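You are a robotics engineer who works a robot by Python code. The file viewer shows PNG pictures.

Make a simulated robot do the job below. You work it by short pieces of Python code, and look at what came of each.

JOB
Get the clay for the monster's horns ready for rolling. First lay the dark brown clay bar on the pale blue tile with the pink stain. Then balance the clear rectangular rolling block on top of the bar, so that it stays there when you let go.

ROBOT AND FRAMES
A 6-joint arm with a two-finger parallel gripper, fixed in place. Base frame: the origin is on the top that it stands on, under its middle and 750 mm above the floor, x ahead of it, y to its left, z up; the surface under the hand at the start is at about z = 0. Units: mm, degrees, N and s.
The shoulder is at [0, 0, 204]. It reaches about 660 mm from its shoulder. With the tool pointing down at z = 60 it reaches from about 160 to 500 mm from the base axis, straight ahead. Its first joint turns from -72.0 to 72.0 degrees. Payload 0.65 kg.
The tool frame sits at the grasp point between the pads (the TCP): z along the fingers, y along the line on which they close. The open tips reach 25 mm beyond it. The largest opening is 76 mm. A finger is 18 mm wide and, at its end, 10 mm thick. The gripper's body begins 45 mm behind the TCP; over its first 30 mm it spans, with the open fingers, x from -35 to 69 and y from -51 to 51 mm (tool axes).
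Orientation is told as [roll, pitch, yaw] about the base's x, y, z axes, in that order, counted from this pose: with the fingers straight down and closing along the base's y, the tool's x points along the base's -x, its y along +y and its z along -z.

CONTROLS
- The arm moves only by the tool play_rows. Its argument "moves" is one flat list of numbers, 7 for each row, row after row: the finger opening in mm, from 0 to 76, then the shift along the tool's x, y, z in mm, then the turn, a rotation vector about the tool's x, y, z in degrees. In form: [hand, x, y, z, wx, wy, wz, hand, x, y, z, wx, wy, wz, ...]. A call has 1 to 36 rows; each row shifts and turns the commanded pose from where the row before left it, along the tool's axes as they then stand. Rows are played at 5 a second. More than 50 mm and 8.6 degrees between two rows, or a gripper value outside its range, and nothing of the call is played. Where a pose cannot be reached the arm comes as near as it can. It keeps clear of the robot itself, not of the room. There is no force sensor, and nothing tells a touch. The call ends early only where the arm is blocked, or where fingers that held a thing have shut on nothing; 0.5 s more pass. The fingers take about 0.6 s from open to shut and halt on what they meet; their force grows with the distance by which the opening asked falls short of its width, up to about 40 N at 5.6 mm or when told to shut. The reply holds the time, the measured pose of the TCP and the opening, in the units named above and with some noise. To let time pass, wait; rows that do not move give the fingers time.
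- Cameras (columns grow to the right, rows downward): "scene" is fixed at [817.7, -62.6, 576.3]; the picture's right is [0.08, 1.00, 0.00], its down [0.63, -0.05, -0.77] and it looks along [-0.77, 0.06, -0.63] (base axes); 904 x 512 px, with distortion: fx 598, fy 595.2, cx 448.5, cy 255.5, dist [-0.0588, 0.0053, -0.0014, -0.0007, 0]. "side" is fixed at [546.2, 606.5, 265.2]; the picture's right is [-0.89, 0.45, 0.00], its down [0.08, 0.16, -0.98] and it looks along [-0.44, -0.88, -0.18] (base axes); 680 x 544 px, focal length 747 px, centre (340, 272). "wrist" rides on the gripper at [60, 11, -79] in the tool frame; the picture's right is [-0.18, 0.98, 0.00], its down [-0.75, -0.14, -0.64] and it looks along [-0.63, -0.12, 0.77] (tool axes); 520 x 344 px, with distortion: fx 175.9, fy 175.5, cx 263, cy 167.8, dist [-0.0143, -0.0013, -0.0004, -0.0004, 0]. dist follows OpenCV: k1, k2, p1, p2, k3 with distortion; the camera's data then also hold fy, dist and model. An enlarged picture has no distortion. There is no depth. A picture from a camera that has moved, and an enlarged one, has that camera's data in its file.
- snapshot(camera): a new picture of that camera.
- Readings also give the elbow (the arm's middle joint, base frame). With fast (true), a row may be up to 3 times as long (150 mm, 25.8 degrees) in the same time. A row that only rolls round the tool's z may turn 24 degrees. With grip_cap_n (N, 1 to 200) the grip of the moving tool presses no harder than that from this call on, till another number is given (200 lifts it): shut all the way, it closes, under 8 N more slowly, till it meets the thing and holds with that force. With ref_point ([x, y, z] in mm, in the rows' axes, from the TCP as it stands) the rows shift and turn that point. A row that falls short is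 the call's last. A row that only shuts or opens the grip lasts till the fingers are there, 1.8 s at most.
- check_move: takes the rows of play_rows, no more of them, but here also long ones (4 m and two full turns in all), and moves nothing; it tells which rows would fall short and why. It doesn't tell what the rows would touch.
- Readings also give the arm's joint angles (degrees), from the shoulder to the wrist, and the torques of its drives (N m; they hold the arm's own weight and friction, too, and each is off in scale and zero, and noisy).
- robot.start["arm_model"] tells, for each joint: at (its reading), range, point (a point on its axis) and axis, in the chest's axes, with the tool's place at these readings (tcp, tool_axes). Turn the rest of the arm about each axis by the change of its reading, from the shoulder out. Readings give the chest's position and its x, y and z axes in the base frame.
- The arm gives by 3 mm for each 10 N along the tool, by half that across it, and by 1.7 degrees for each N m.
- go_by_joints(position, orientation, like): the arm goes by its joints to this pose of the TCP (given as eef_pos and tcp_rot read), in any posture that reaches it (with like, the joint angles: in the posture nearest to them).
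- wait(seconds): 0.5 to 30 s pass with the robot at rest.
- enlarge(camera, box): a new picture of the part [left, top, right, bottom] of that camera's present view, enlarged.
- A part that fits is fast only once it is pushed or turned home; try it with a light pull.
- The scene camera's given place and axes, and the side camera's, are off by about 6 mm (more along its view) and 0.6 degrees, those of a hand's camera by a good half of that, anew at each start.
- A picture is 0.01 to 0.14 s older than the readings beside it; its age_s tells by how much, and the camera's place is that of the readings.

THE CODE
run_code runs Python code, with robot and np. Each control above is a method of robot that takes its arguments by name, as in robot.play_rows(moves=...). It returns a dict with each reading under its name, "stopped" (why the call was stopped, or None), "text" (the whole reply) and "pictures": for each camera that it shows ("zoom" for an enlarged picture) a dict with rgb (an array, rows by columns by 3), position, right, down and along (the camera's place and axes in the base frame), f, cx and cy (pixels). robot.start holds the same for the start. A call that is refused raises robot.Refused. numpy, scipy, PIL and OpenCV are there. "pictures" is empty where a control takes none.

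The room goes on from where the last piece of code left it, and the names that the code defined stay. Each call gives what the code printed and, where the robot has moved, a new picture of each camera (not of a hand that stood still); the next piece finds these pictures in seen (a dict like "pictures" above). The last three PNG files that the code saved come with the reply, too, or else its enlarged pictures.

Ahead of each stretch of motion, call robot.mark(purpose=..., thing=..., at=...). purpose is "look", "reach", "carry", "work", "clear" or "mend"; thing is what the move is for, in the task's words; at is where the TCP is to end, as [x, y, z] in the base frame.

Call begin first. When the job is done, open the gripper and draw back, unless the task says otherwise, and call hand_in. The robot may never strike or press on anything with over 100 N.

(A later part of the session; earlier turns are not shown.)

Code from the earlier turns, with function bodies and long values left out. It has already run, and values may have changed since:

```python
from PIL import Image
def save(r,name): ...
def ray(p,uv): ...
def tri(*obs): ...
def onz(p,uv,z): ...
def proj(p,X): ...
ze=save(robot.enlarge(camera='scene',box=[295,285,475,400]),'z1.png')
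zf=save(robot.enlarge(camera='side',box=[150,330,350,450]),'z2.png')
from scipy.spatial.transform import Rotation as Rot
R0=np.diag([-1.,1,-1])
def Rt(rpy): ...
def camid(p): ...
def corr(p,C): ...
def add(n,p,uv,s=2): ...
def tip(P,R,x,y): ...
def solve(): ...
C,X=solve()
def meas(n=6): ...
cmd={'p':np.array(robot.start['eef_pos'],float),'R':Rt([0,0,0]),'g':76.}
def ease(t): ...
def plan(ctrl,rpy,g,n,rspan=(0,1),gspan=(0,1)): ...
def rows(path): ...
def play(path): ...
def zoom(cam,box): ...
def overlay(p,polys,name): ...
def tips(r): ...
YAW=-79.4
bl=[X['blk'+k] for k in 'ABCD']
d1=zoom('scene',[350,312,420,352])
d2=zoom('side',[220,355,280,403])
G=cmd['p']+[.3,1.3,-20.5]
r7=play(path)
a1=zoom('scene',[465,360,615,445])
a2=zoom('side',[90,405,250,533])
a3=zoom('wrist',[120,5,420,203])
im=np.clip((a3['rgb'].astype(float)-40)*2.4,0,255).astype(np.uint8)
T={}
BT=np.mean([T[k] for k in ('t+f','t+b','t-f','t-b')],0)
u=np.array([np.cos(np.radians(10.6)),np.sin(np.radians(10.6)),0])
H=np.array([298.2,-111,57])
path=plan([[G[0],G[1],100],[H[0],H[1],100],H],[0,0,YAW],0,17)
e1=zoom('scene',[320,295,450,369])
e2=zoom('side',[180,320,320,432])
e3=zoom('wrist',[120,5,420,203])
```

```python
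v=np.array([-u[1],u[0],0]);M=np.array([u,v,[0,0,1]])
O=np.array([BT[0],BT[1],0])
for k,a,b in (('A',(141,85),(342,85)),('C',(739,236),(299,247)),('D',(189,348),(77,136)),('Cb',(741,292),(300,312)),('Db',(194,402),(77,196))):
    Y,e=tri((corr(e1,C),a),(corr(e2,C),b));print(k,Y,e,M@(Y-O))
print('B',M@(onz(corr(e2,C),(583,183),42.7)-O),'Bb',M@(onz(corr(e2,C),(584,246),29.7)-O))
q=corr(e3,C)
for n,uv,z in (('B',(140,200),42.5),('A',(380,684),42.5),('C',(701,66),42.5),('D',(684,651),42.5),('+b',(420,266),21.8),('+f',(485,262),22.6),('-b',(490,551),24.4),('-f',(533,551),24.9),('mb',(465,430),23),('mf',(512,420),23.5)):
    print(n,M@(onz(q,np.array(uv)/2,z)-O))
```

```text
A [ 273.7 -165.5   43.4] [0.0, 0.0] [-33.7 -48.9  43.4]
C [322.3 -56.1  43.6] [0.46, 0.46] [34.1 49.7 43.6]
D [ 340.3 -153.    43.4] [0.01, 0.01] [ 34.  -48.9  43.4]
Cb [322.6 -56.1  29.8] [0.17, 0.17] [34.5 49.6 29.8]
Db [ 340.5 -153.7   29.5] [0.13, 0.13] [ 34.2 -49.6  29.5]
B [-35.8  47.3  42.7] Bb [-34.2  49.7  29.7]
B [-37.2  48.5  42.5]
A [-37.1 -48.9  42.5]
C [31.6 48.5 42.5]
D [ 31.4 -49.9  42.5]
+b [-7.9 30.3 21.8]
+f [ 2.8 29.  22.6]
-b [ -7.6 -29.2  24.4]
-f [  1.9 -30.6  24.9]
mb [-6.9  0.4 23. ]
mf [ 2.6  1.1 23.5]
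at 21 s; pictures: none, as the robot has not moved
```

```python
r9=play(plan([H-[0,0,6.8]],[0,0,YAW],0,4))
f1=zoom('scene',[320,295,450,369]);f2=zoom('side',[180,320,320,432]);f3=zoom('side',[220,355,280,403])
Image.fromarray(f1['rgb']).save('z1.png');Image.fromarray(f2['rgb']).save('z2.png')
Image.fromarray(np.clip(f3['rgb'].astype(float)*1.4,0,255).astype(np.uint8)).save('z3.png')
```

```text
clock: 22.3
eef_pos: [299.1, -110.2, 50.5]
tcp_rot: [-0.1, -0.2, -79.6]
finger_gap: 69.6
joint angles: [20.2, 29.8, 0.0, 143.4, -0.1, 90.0, 59.4]
joint torques: [0.14, -5.51, 0.04, -2.57, 0.1, 0.1, -0.02]
elbow: [93.7, -33.8, 378.4]
joints allow a turn about the tool's z of: [110.0, -230.0]
chest position: [0.9, -1.1, 203.7]
chest axes: [[1.0, 0.0, 0.0], [0.0, 1.0, 0.0], [0.0, 0.0, 1.0]]
stopped None cmd [ 298.2 -111.    50.2]
at 22 s; pictures: scene, wrist, side, z1.png, z2.png, z3.png
```

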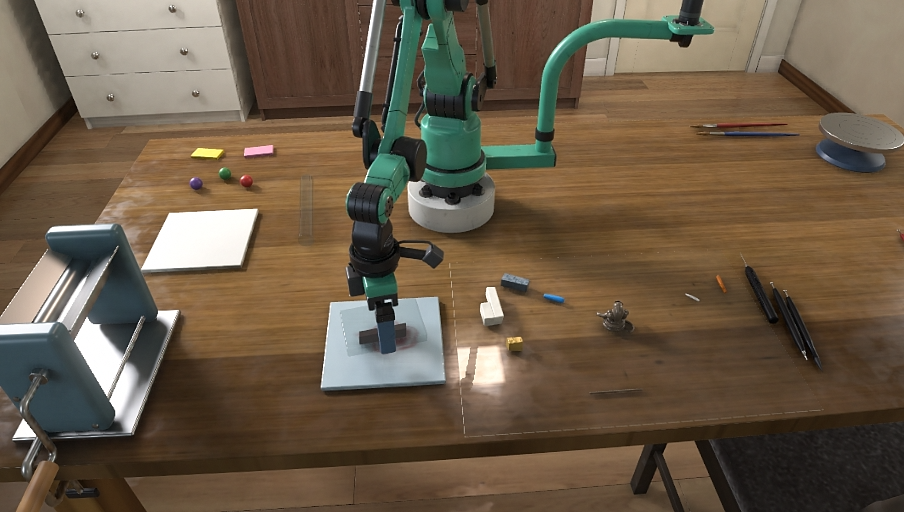

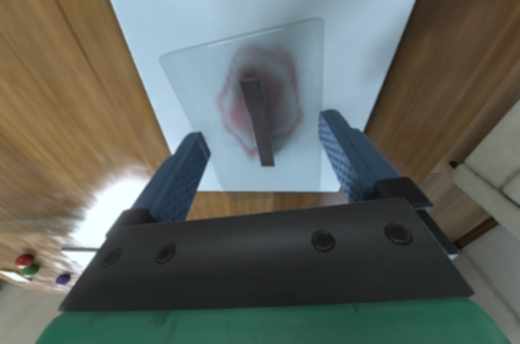

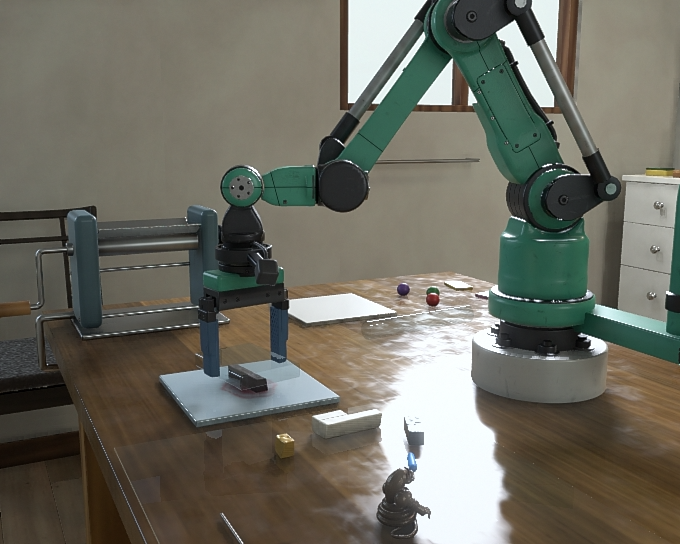

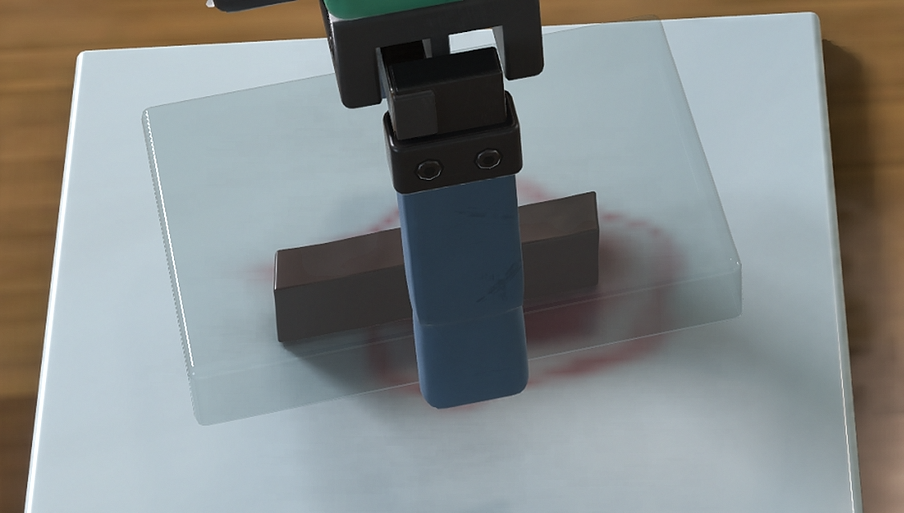

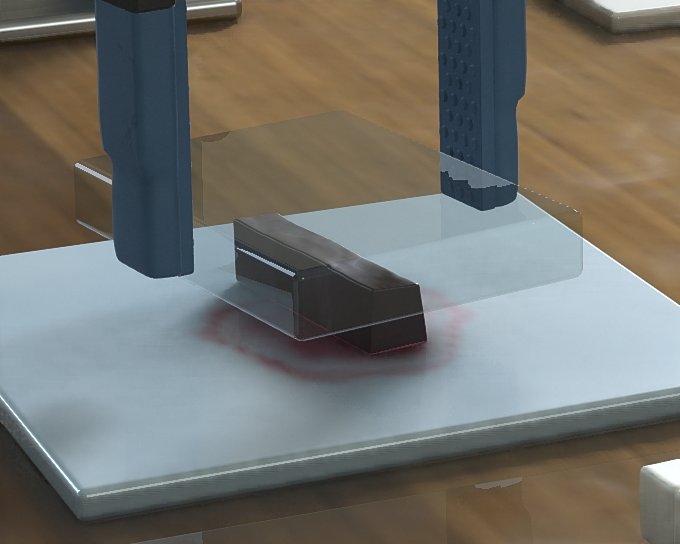

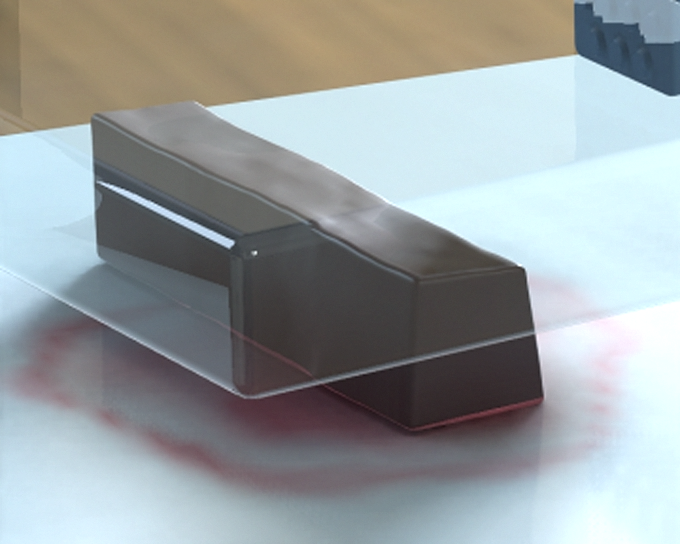

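```python
for k,a,b in (('A',(145,109),(341,111)),('B',(659,15),(581,211)),('C',(739,261),(298,276)),('D',(192,373),(77,162)),('Cb',(741,316),(299,341)),('Db',(198,426),(77,222))):
    Y,e=tri((corr(f1,C),a),(corr(f2,C),b));print(k,e,M@(Y-O))
for k,a,b in (('+f',(598,230),(416,281)),('+b',(595,191),(525,266)),('-f',(275,289),(92,115)),('-b',(276,251),(196,101)),('b-f',(278,342),(98,258))):
    Y,e=tri((corr(f1,C),a),(corr(f3,C),b));print(k,e,M@(Y-O))
```

```text
A [0.12, 0.12] [-33.4 -48.9  37.3]
B [0.29, 0.29] [-33.3  49.8  37.4]
C [0.44, 0.44] [34.4 49.4 37.5]
D [0.07, 0.07] [ 34.2 -49.1  37.3]
Cb [0.21, 0.21] [34.7 49.3 23.7]
Db [0.09, 0.09] [ 34.4 -49.6  23.5]
+f [0.0, 0.0] [ 5.4 28.9 22.5]
+b [0.05, 0.05] [-5.  30.5 22.2]
-f [0.17, 0.17] [  4.9 -31.5  23. ]
-b [0.11, 0.11] [ -5.2 -29.9  22.6]
b-f [0.13, 0.13] [  4.4 -32.4   8.3]
at 22 s; pictures: none, as the robot has not moved
```

```python
robot.mark(purpose='clear',thing='clear rectangular rolling block',at=[298.2,-111,150])
r10=play([(cmd['p'],cmd['R'],76)])
g1=zoom('scene',[320,295,450,369]);g2=zoom('side',[180,320,320,432]);g3=zoom('wrist',[120,5,420,203])
Image.fromarray(g1['rgb']).save('z1.png');Image.fromarray(g2['rgb']).save('z2.png')
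Image.fromarray(g3['rgb']).resize((1040,694),Image.BICUBIC).save('z3.png')
```

```text
clock: 23.0
eef_pos: [299.3, -111.0, 50.2]
tcp_rot: [-0.1, -0.2, -79.6]
finger_gap: 76.3
joint angles: [20.2, 30.1, 0.0, 143.7, -0.1, 90.0, 59.4]
joint torques: [0.0, -5.66, 0.06, -2.87, 0.04, 0.0, 0.0]
elbow: [93.9, -37.4, 377.4]
joints allow a turn about the tool's z of: [110.0, -230.0]
chest position: [0.9, -1.1, 203.7]
chest axes: [[1.0, 0.0, 0.0], [0.0, 1.0, 0.0], [0.0, 0.0, 1.0]]
stopped None cmd [ 298.2 -111.    50.2]
at 23 s; pictures: scene, wrist, side, z1.png, z2.png, z3.png
```

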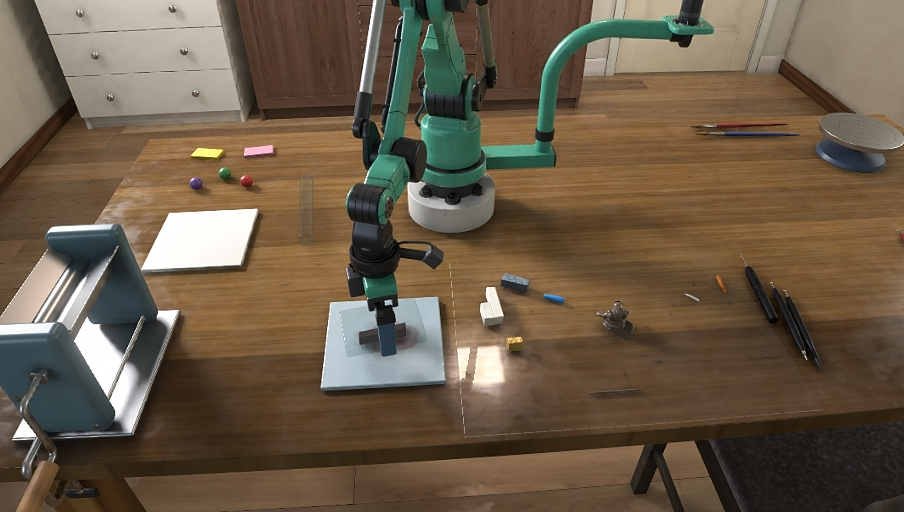

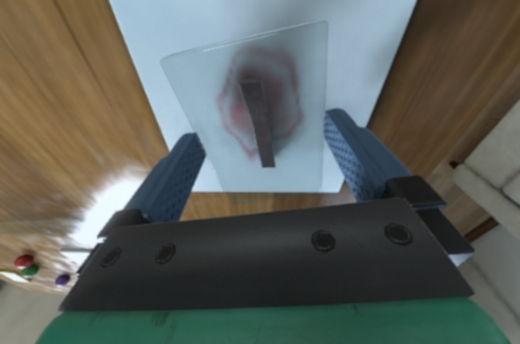

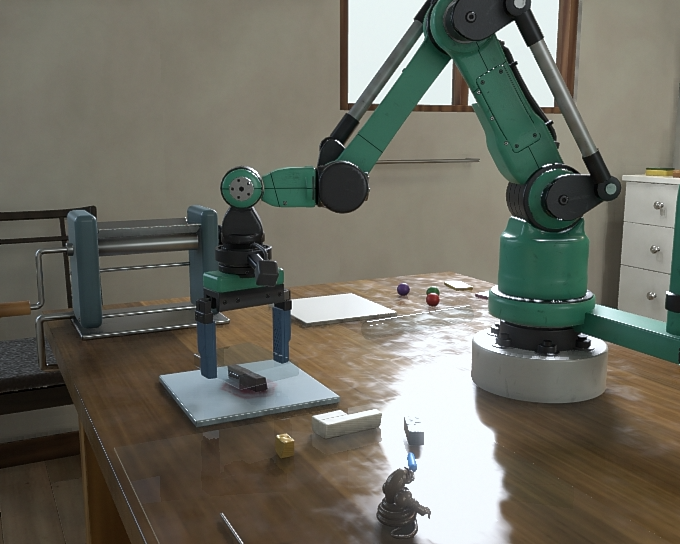

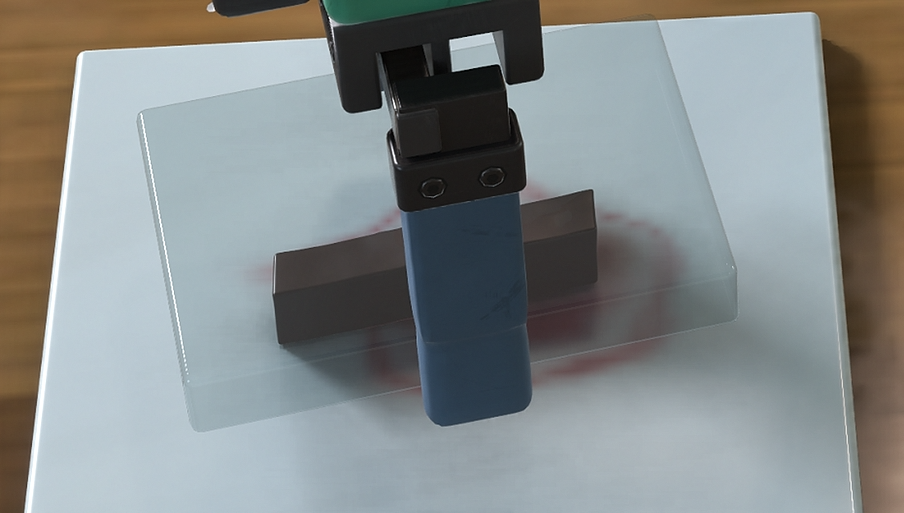

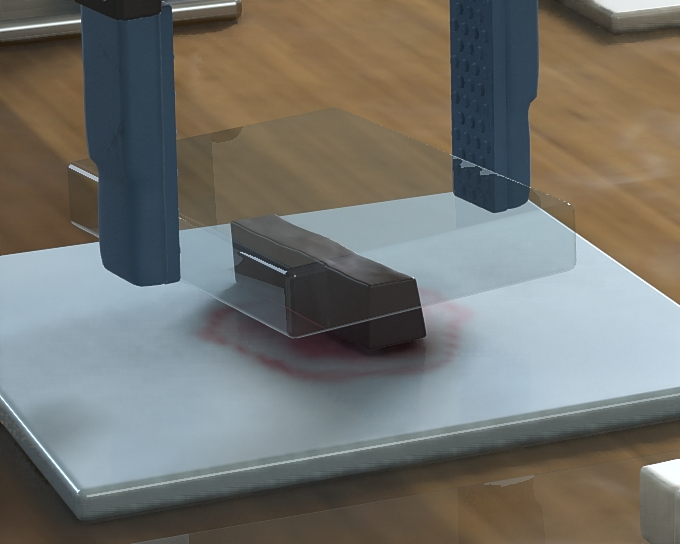

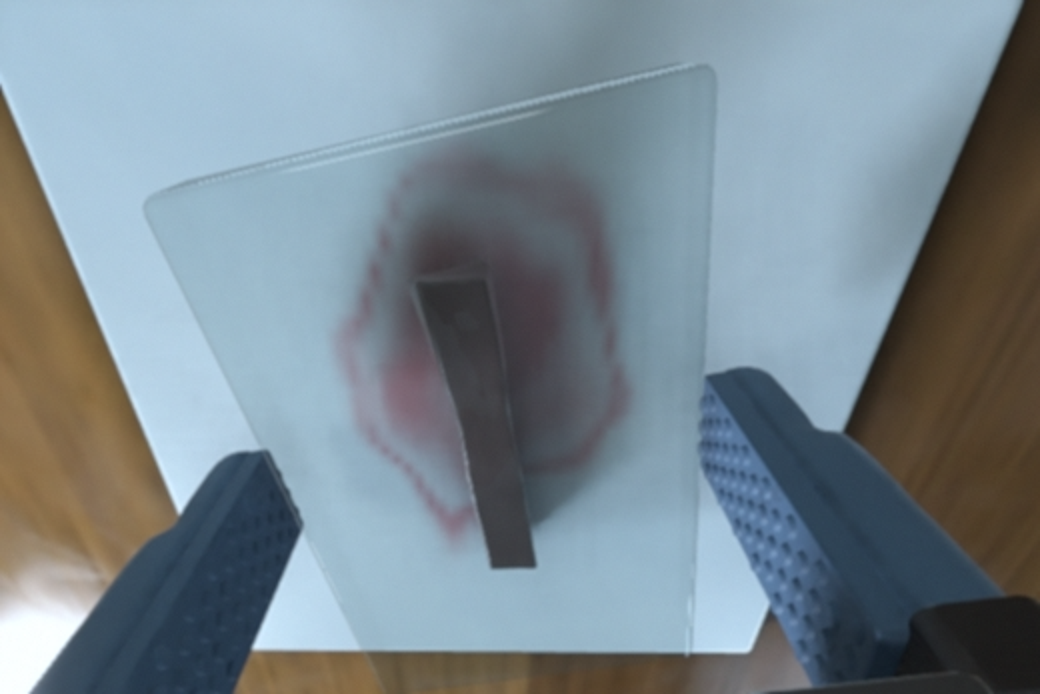

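```python
for k,a,b in (('A',(139,113),(334,109)),('B',(654,13),(575,203)),('C',(735,266),(290,273)),('D',(185,382),(69,163)),('Cb',(736,320),(293,338)),('Db',(193,432),(71,224))):
    Y,e=tri((corr(g1,C),a),(corr(g2,C),b));print(k,e,M@(Y-O))
print(robot.wait(seconds=2)['clock'])
h1=zoom('scene',[320,295,450,369]);h2=zoom('side',[180,320,320,432]);h3=zoom('wrist',[120,5,420,203])
Image.fromarray(h1['rgb']).save('z1.png');Image.fromarray(h2['rgb']).save('z2.png')
Image.fromarray(h3['rgb']).resize((1040,694),Image.BICUBIC).save('z3.png')
```

```text
A [0.1, 0.1] [-32.2 -50.1  37.7]
B [0.34, 0.34] [-32.5  48.7  39. ]
C [0.31, 0.31] [35.7 48.4 38. ]
D [0.15, 0.15] [ 35.5 -50.5  37. ]
Cb [0.05, 0.05] [35.6 48.2 24.1]
Db [0.2, 0.2] [ 35.3 -50.6  23. ]
25.0
at 25 s; pictures: scene, wrist, side, z1.png, z2.png, z3.png
```

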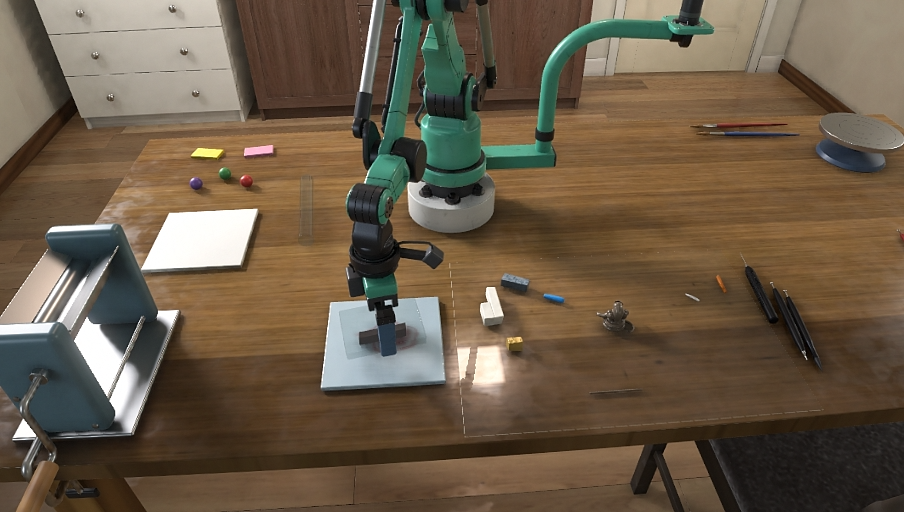

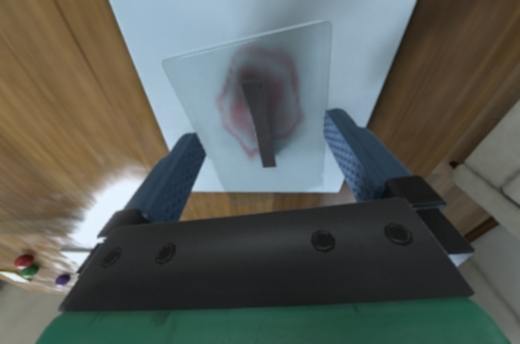

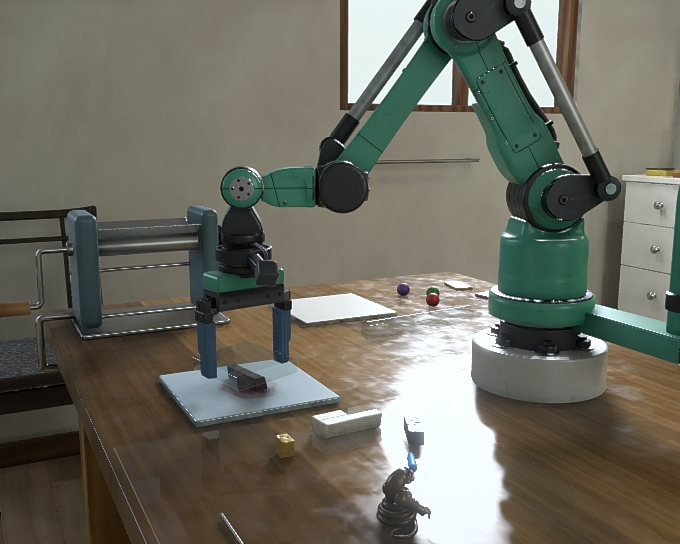

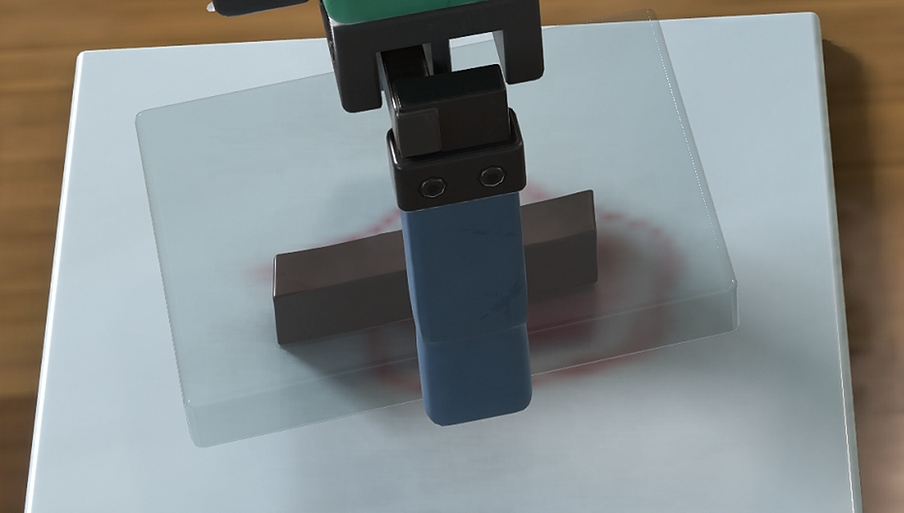

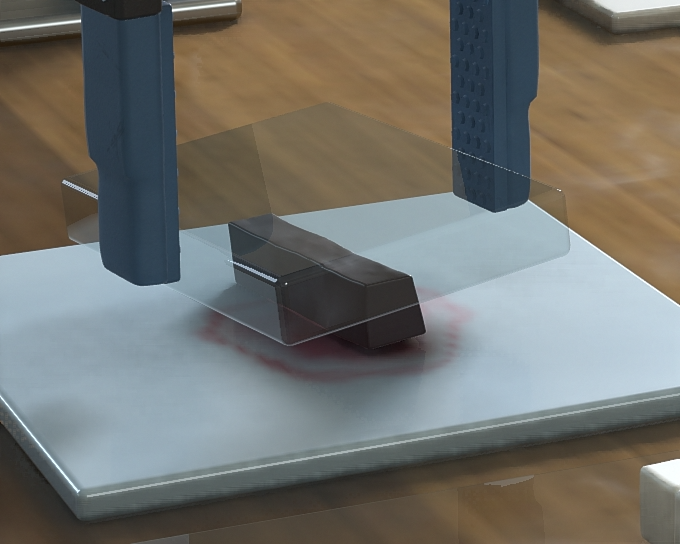

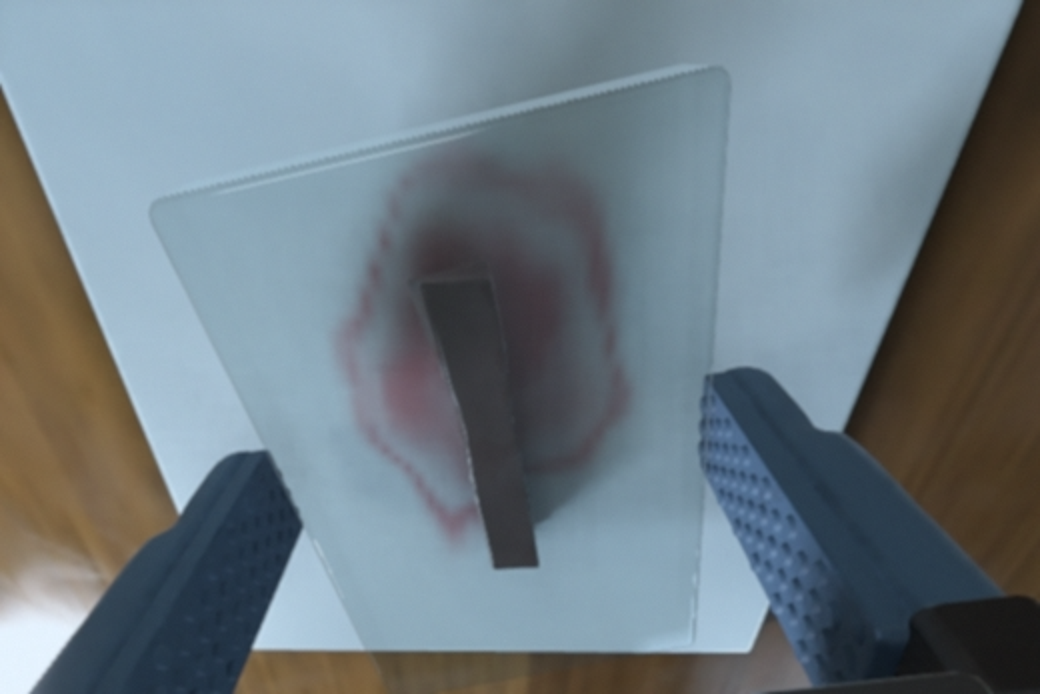

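```python
for k,a,b in (('A',(137,114),(327,102)),('B',(652,9),(564,190)),('C',(735,281),(280,283)),('D',(185,402),(63,180)),('Cb',(738,329),(287,345)),('Db',(196,447),(69,239))):
    Y,e=tri((corr(h1,C),a),(corr(h2,C),b));print(k,e,M@(Y-O))
i1=zoom('scene',[350,312,420,352]);i2=zoom('side',[220,355,280,403])
Image.fromarray(np.clip(i1['rgb'].astype(float)*1.3,0,255).astype(np.uint8)).save('z1.png');Image.fromarray(np.clip(i2['rgb'].astype(float)*1.4,0,255).astype(np.uint8)).save('z2.png')
```

```text
A [0.08, 0.08] [-30.5 -50.5  39.5]
B [0.28, 0.28] [-30.3  47.9  42.1]
C [0.37, 0.37] [37.7 47.9 36.3]
D [0.07, 0.07] [ 36.8 -51.1  33.2]
Cb [0.14, 0.14] [36.9 48.2 23. ]
Db [0.21, 0.21] [ 36.  -50.6  19.7]
at 25 s; pictures: z1.png, z2.png
```

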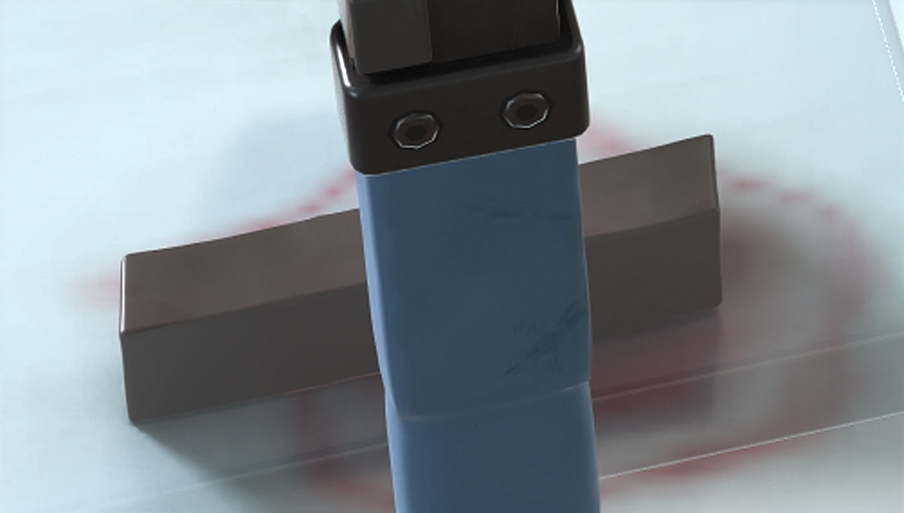

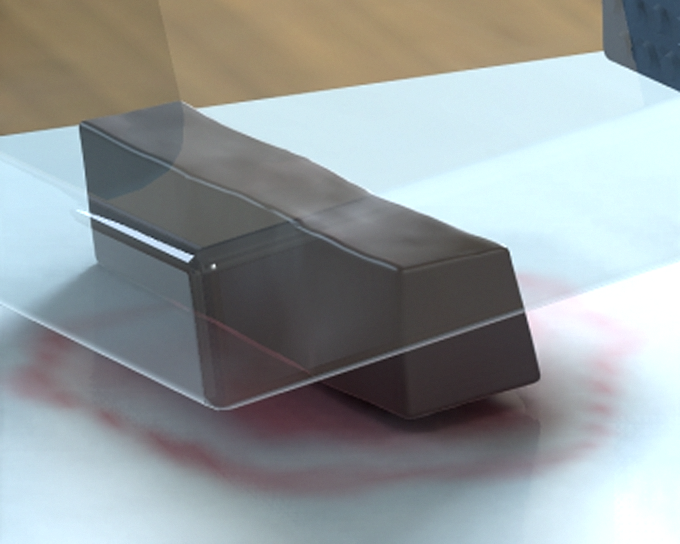

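```python
robot.mark(purpose='mend',thing='clear rectangular rolling block',at=cmd['p'].tolist())
play.kw={'grip_cap_n':28}
r11=play([(cmd['p'],cmd['R'],0)])
def look():
    a=zoom('scene',[320,295,450,369]);b=zoom('side',[180,320,320,432]);c=zoom('side',[220,355,280,403])
    Image.fromarray(a['rgb']).save('z1.png');Image.fromarray(b['rgb']).save('z2.png')
    Image.fromarray(np.clip(c['rgb'].astype(float)*1.4,0,255).astype(np.uint8)).save('z3.png')
    return a,b,c
j1,j2,j3=look()
```

```text
clock: 25.8
eef_pos: [299.4, -111.0, 50.2]
tcp_rot: [-0.1, -0.2, -79.6]
finger_gap: 70.2
joint angles: [20.2, 30.1, 0.0, 143.7, -0.1, 90.0, 59.4]
joint torques: [0.09, -5.73, 0.06, -2.78, 0.0, 0.04, 0.01]
elbow: [93.9, -37.4, 377.4]
joints allow a turn about the tool's z of: [110.0, -230.0]
chest position: [0.9, -1.1, 203.7]
chest axes: [[1.0, 0.0, 0.0], [0.0, 1.0, 0.0], [0.0, 0.0, 1.0]]
stopped None cmd [ 298.2 -111.    50.2]
at 26 s; pictures: scene, wrist, side, z1.png, z2.png, z3.png
```

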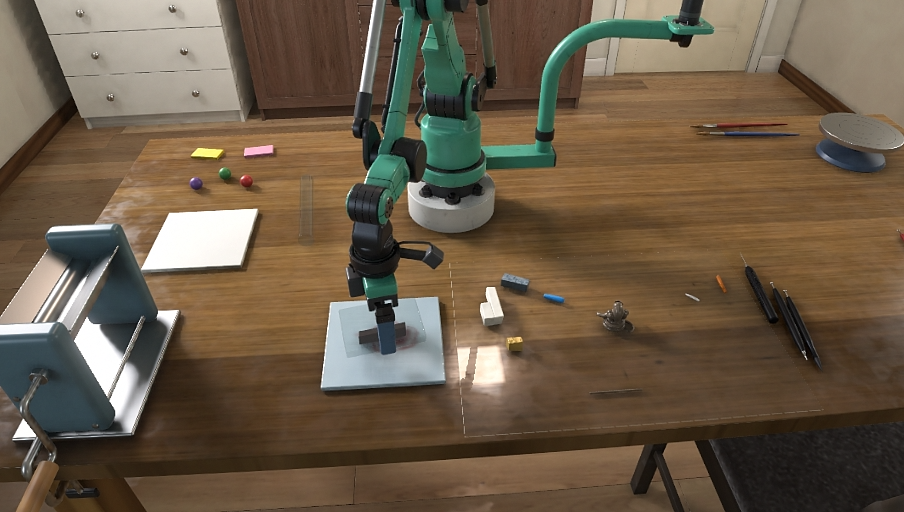

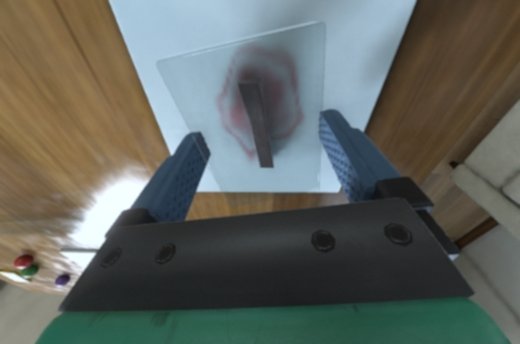

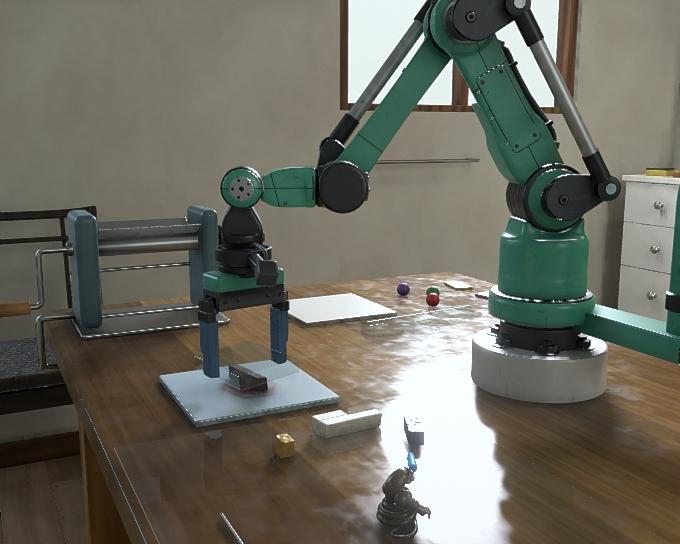

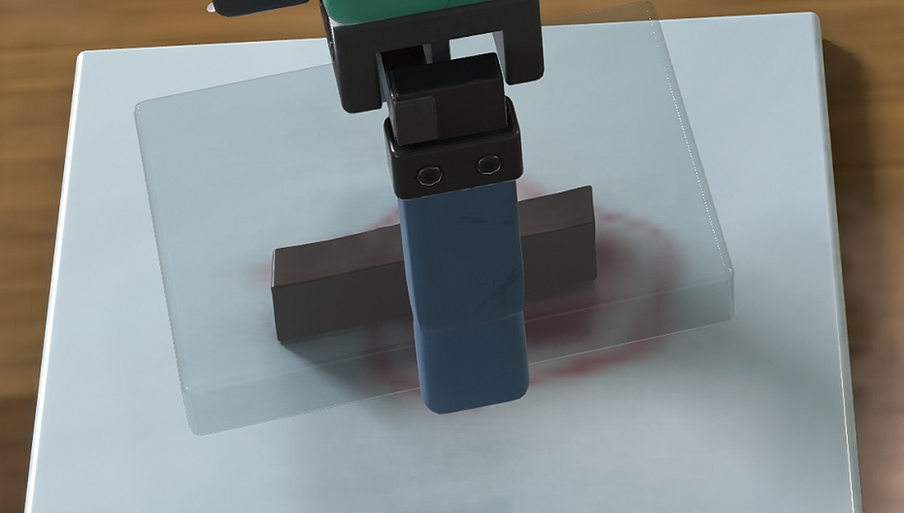

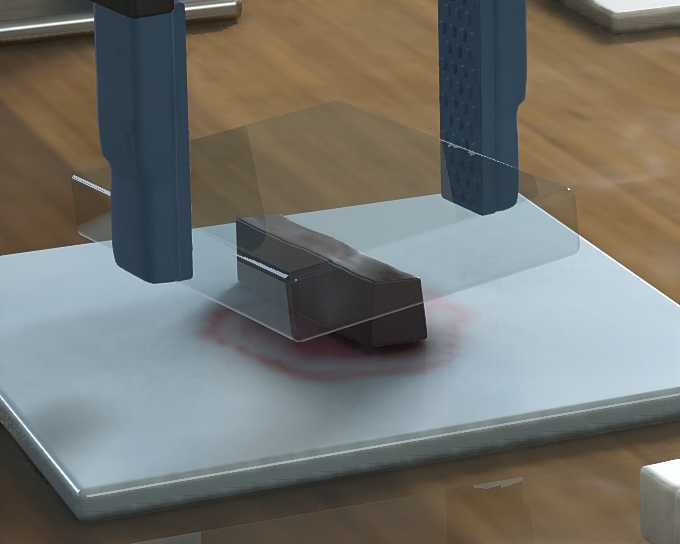

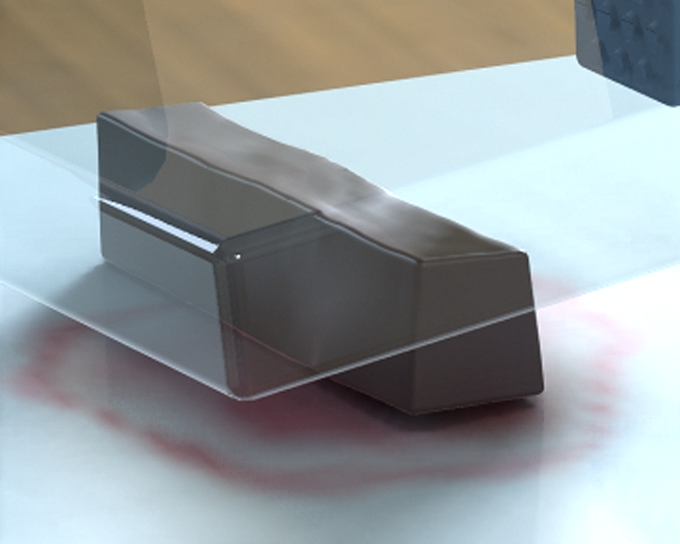

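```python
def blockpose(p1,p2,L):
    Q={}
    for k,a,b in L:
        Y,e=tri((corr(p1,C),a),(corr(p2,C),b));Q[k]=M@(Y-O);print(k,e,Q[k])
    ex=(Q['C']+Q['D']-Q['A']-Q['B'])/2;ey=(Q['B']+Q['C']-Q['A']-Q['D'])/2
    n=np.cross(ex,ey);n/=np.linalg.norm(n);c=np.mean([Q[k] for k in 'ABCD'],0)
    print('top centre',c,'tilt u,v',np.degrees(n[:2]),'bottom centre',c-14*n)
    return c,n
c,n=blockpose(j1,j2,(('A',(136,103),(338,100)),('B',(651,1),(574,187)),('C',(732,270),(290,279)),('D',(184,391),(73,176)),('Cb',(734,319),(297,342)),('Db',(193,436),(79,235))))
for k,a,b in (('+f',(594,223),(420,263)),('+b',(591,185),(527,252)),('-f',(273,287),(98,115)),('-b',(274,250),(202,103)),('b-f',(277,341),(102,258)),('b+f',(596,279),(414,416))):
    Y,e=tri((corr(j1,C),a),(corr(j3,C),b));print(k,e,M@(Y-O))
```

```text
A [0.05, 0.05] [-33.3 -50.3  39.5]
B [0.42, 0.42] [-32.6  48.3  42.3]
C [0.41, 0.41] [35.4 47.9 36.7]
D [0.17, 0.17] [ 34.5 -50.9  33.6]
Cb [0.18, 0.18] [34.5 48.1 23.1]
Db [0.13, 0.13] [ 33.5 -50.7  20.1]
top centre [ 1.  -1.3 38. ] tilt u,v [ 4.8 -1.7] bottom centre [-0.2 -0.9 24.1]
+f [0.05, 0.05] [ 4.7 28.3 23.9]
+b [0.01, 0.01] [-5.6 29.9 23.2]
-f [0.17, 0.17] [  4.2 -31.8  22.7]
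-b [0.12, 0.12] [ -6.  -30.2  22.1]
b-f [0.1, 0.1] [  3.9 -32.5   8.1]
b+f [0.01, 0.01] [ 5.4 27.8  9.5]
at 26 s; pictures: none, as the robot has not moved
```

```python
nb=M.T@n;piv=O+M.T@(c-14*n)
ax=np.cross(nb,[0,0,1]);dR=Rot.from_rotvec(ax/np.linalg.norm(ax)*np.arcsin(np.linalg.norm(ax))).as_matrix()
tcp_cam=np.array([piv[0],piv[1],51.])+0.7*u+0.7*v
Pn=cmd['p']+(dR@(tcp_cam-piv)-(tcp_cam-piv))-0.9*u+[0,0,2]
Rn=dR@cmd['R'];rpyn=Rot.from_matrix(Rn@R0).as_euler('xyz',degrees=True);print(Pn,rpyn)
robot.mark(purpose='mend',thing='clear rectangular rolling block',at=(Pn-[0,0,6]).tolist())
r12=play(plan([cmd['p']+[0,0,2],Pn],rpyn,0,4))
k1,k2,k3=look()
```

```text
[ 294.9 -110.8   52.1] [  4.8  -1.7 -79.5]
clock: 26.9
eef_pos: [296.6, -108.9, 50.6]
tcp_rot: [4.9, -1.8, -79.6]
finger_gap: 70.2
joint angles: [20.8, 26.8, 0.0, 146.3, 1.0, 85.0, 58.6]
joint torques: [0.34, -5.92, 0.08, -3.14, 0.08, -0.14, -0.02]
elbow: [83.9, -28.5, 383.2]
joints allow a turn about the tool's z of: [110.0, -230.0]
chest position: [0.9, -1.1, 203.7]
chest axes: [[1.0, 0.0, 0.0], [0.0, 1.0, 0.0], [0.0, 0.0, 1.0]]
stopped None cmd [ 294.9 -110.8   52.1]
at 27 s; pictures: scene, wrist, side, z1.png, z2.png, z3.png
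```

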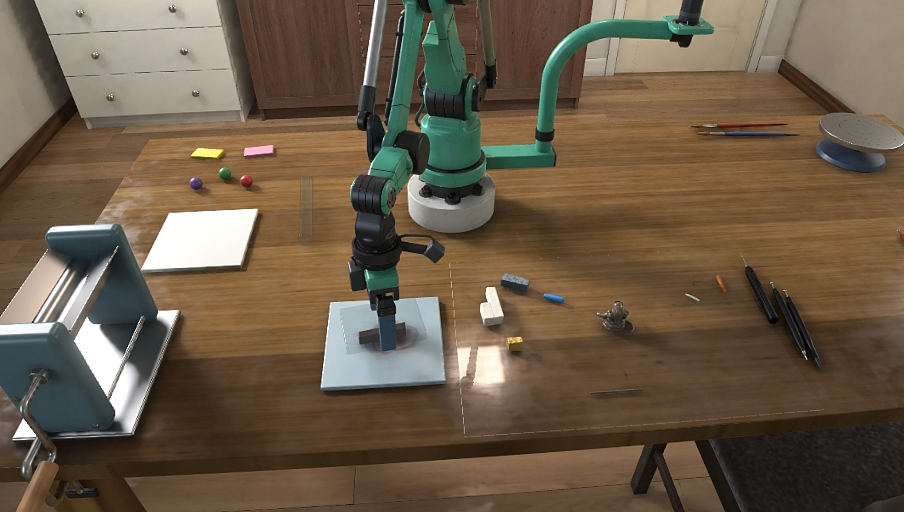

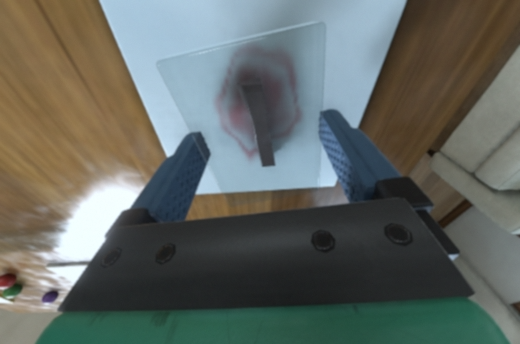

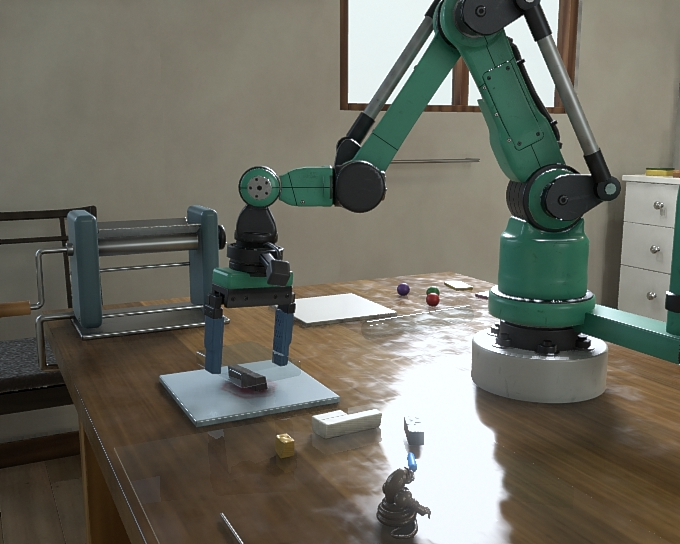

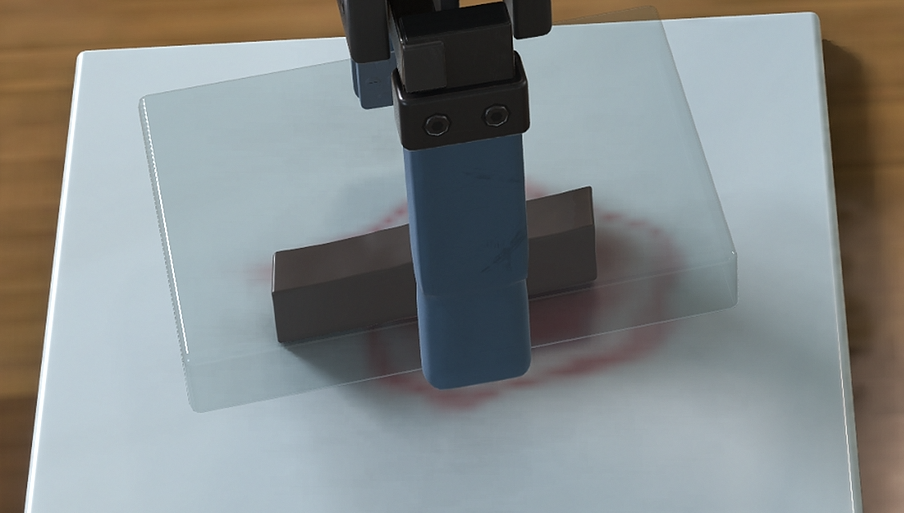

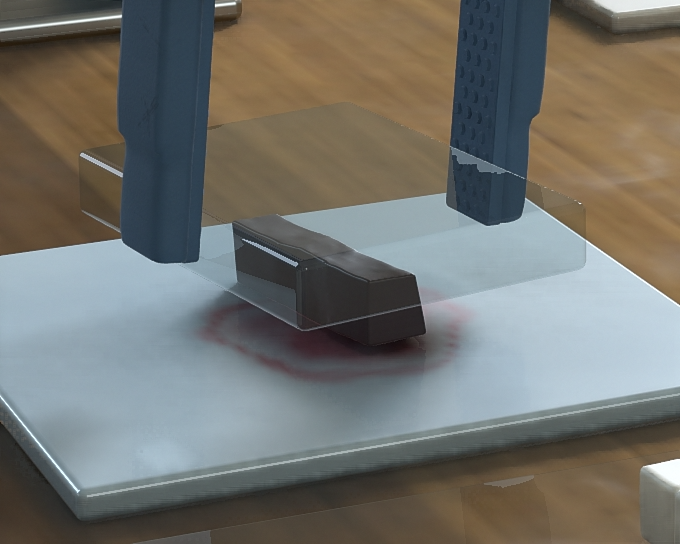

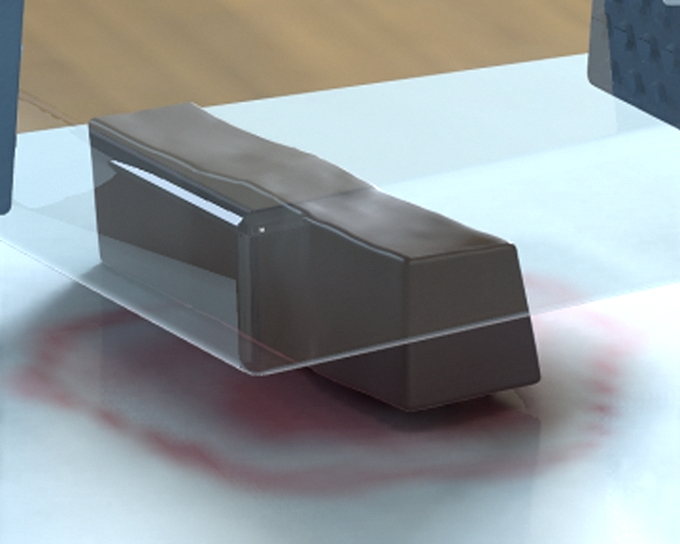

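```python
c,n=blockpose(k1,k2,(('A',(141,98),(344,102)),('B',(654,6),(585,203)),('C',(735,250),(302,265)),('D',(187,361),(81,153)),('Cb',(737,303),(303,331)),('Db',(194,413),(81,212))))
for k,a,b in (('+f',(594,225),(408,259)),('+b',(591,186),(513,244)),('-f',(273,291),(89,120)),('-b',(274,253),(192,103)),('b-f',(278,344),(101,261)),('b+f',(596,278),(408,412))):
    Y,e=tri((corr(k1,C),a),(corr(k3,C),b));print(k,e,M@(Y-O))
```

```text
A [0.14, 0.14] [-34.5 -49.3  39.2]
B [0.34, 0.34] [-34.8  49.2  38.7]
C [0.36, 0.36] [33.3 49.  39.4]
D [0.02, 0.02] [ 32.9 -49.6  39.1]
Cb [0.4, 0.4] [33.4 49.  25.6]
Db [0.15, 0.15] [ 33.2 -49.9  25.6]
top centre [-0.8 -0.2 39.1] tilt u,v [-0.3  0.1] bottom centre [-0.7 -0.2 25.1]
+f [0.02, 0.02] [ 5.8 28.1 24.5]
+b [0.04, 0.04] [-4.4 29.7 24.2]
-f [0.26, 0.26] [  5.  -32.   22.4]
-b [0.09, 0.09] [ -5.1 -30.3  22.3]
b-f [0.04, 0.04] [  4.2 -32.4   7.8]
b+f [0.14, 0.14] [ 5.9 27.8 10. ]
at 27 s; pictures: none, as the robot has not moved
```

```python
r13=play(plan([Pn-[0,0,6]],rpyn,0,5))
l1,l2,l3=look()
```

```text
clock: 28.0
eef_pos: [295.6, -110.0, 48.0]
tcp_rot: [4.8, -1.6, -79.6]
finger_gap: 70.2
joint angles: [20.9, 27.4, 0.0, 147.1, 1.1, 85.0, 58.5]
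joint torques: [-0.01, -4.56, 0.04, -1.73, -0.04, 0.09, 0.01]
elbow: [85.9, -31.9, 379.6]
joints allow a turn about the tool's z of: [110.0, -230.0]
chest position: [0.9, -1.1, 203.7]
chest axes: [[1.0, 0.0, 0.0001], [0.0, 1.0, 0.0], [-0.0001, 0.0, 1.0]]
stopped None cmd [ 294.9 -110.8   46.1]
at 28 s; pictures: scene, wrist, side, z1.png, z2.png, z3.png
```

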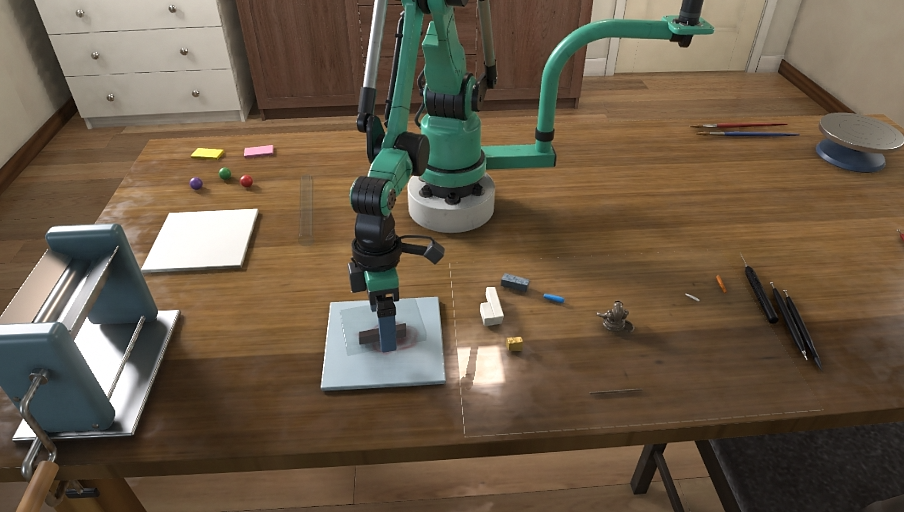

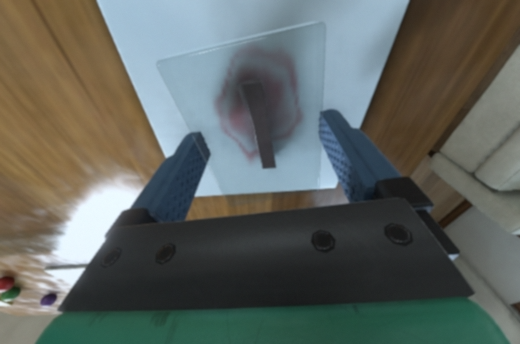

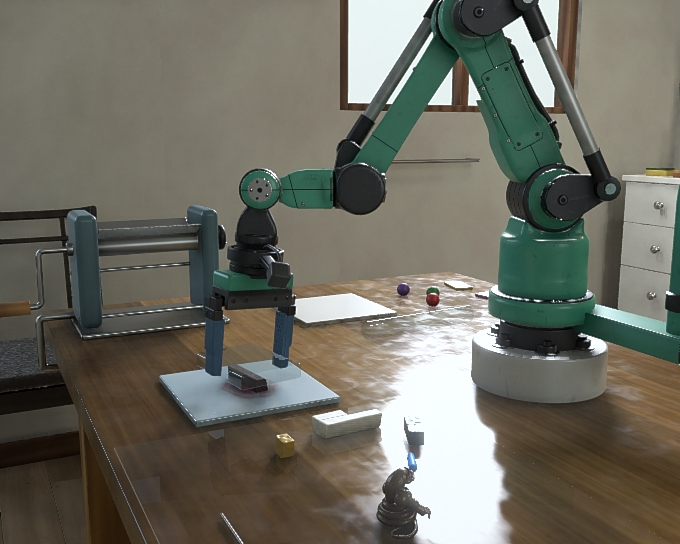

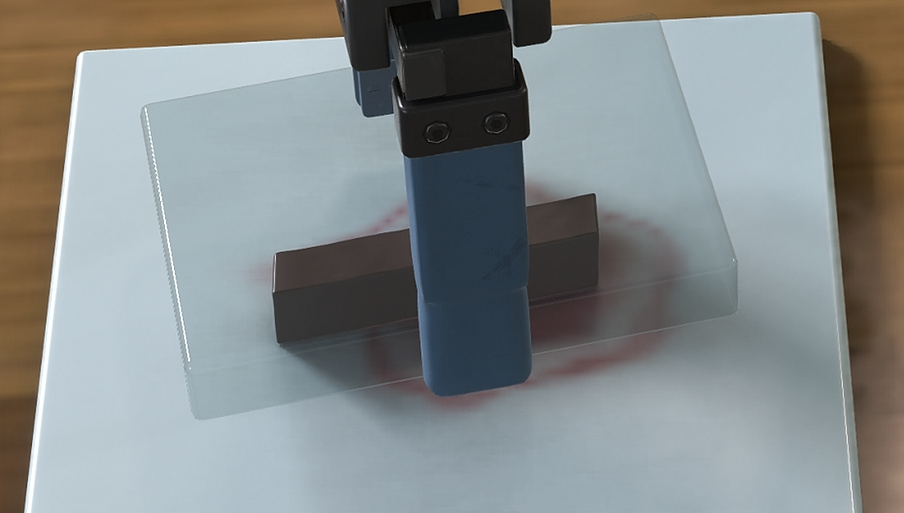

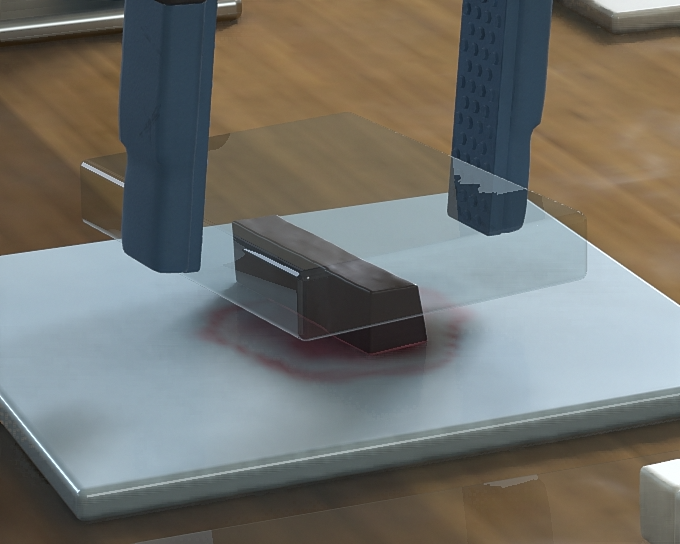

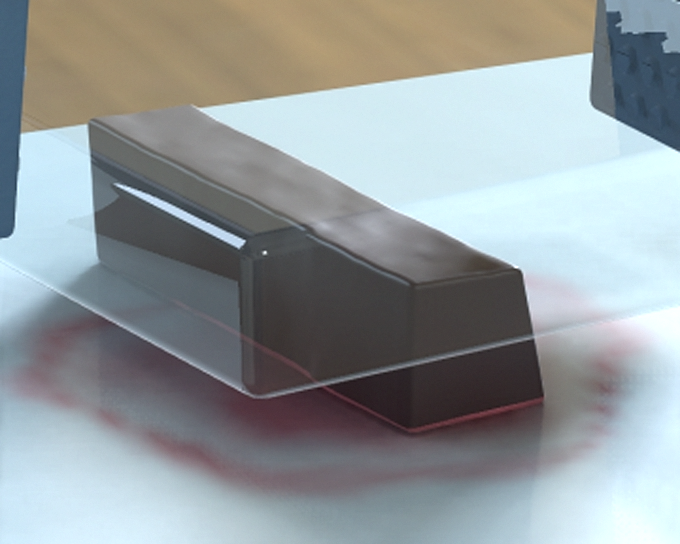

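```python
c,n=blockpose(l1,l2,(('A',(143,106),(346,112)),('B',(655,14),(586,212)),('C',(736,259),(304,274)),('D',(189,369),(82,163)),('Cb',(738,311),(305,340)),('Db',(196,420),(83,222))))
for k,a,b in (('+f',(598,232),(414,284)),('+b',(595,193),(520,268)),('-f',(273,291),(89,121)),('-b',(274,253),(192,105)),('b-f',(277,343),(99,261)),('b+f',(598,285),(413,432))):
    Y,e=tri((corr(l1,C),a),(corr(l3,C),b));print(k,e,M@(Y-O))
# tile surface height from stain features
for k,a,b in (('stain tip',(452,306),(240,268)),('stain left',(318,220),(318,216))):
    print(k,*tri((corr(ze,C),a),(corr(zf,C),b)))
```

```text
A [0.12, 0.12] [-34.9 -49.2  36.7]
B [0.44, 0.44] [-34.8  49.3  36.6]
C [0.09, 0.09] [33.2 49.2 37.3]
D [0.01, 0.01] [ 32.8 -49.5  36.8]
Cb [0.2, 0.2] [33.2 49.1 23.5]
Db [0.18, 0.18] [ 32.8 -49.7  23.2]
top centre [-0.9 -0.  36.9] tilt u,v [-0.3 -0.1] bottom centre [-0.9 -0.  22.9]
+f [0.03, 0.03] [ 5.7 28.8 22.3]
+b [0.03, 0.03] [-4.6 30.4 22.1]
-f [0.3, 0.3] [  5.  -32.   22.4]
-b [0.02, 0.02] [ -5.1 -30.3  22.1]
b-f [0.12, 0.12] [  4.2 -32.6   7.9]
b+f [0.0, 0.0] [ 5.7 28.1  8.1]
stain tip [ 327.5 -110.     8.9] [0.19, 0.19]
stain left [ 288.8 -149.8    7.5] [0.41, 0.41]
at 28 s; pictures: none, as the robot has not moved
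```

```python
r14=play(plan([Pn-[0,0,8.2]],rpyn,0,2))
w=robot.wait(seconds=2.5);print(w['eef_pos'],w['joint torques'])
m1,m2,m3=look()
```

```text
clock: 28.7
eef_pos: [294.1, -110.7, 46.8]
tcp_rot: [4.9, -1.6, -79.6]
finger_gap: 70.2
joint angles: [20.9, 27.5, 0.0, 147.3, 1.1, 84.9, 58.5]
joint torques: [0.03, -4.29, 0.05, -1.08, -0.03, 0.2, 0.0]
elbow: [86.2, -31.5, 380.3]
joints allow a turn about the tool's z of: [110.0, -230.0]
chest position: [0.9, -1.1, 203.7]
chest axes: [[1.0, 0.0, 0.0001], [0.0, 1.0, 0.0], [-0.0001, 0.0, 1.0]]
stopped None cmd [ 294.9 -110.8   43.9]
[294.1, -110.7, 46.8] [0.04, -3.8, 0.0, -0.94, -0.03, 0.24, 0.0]
at 31 s; pictures: scene, wrist, side, z1.png, z2.png, z3.png
```

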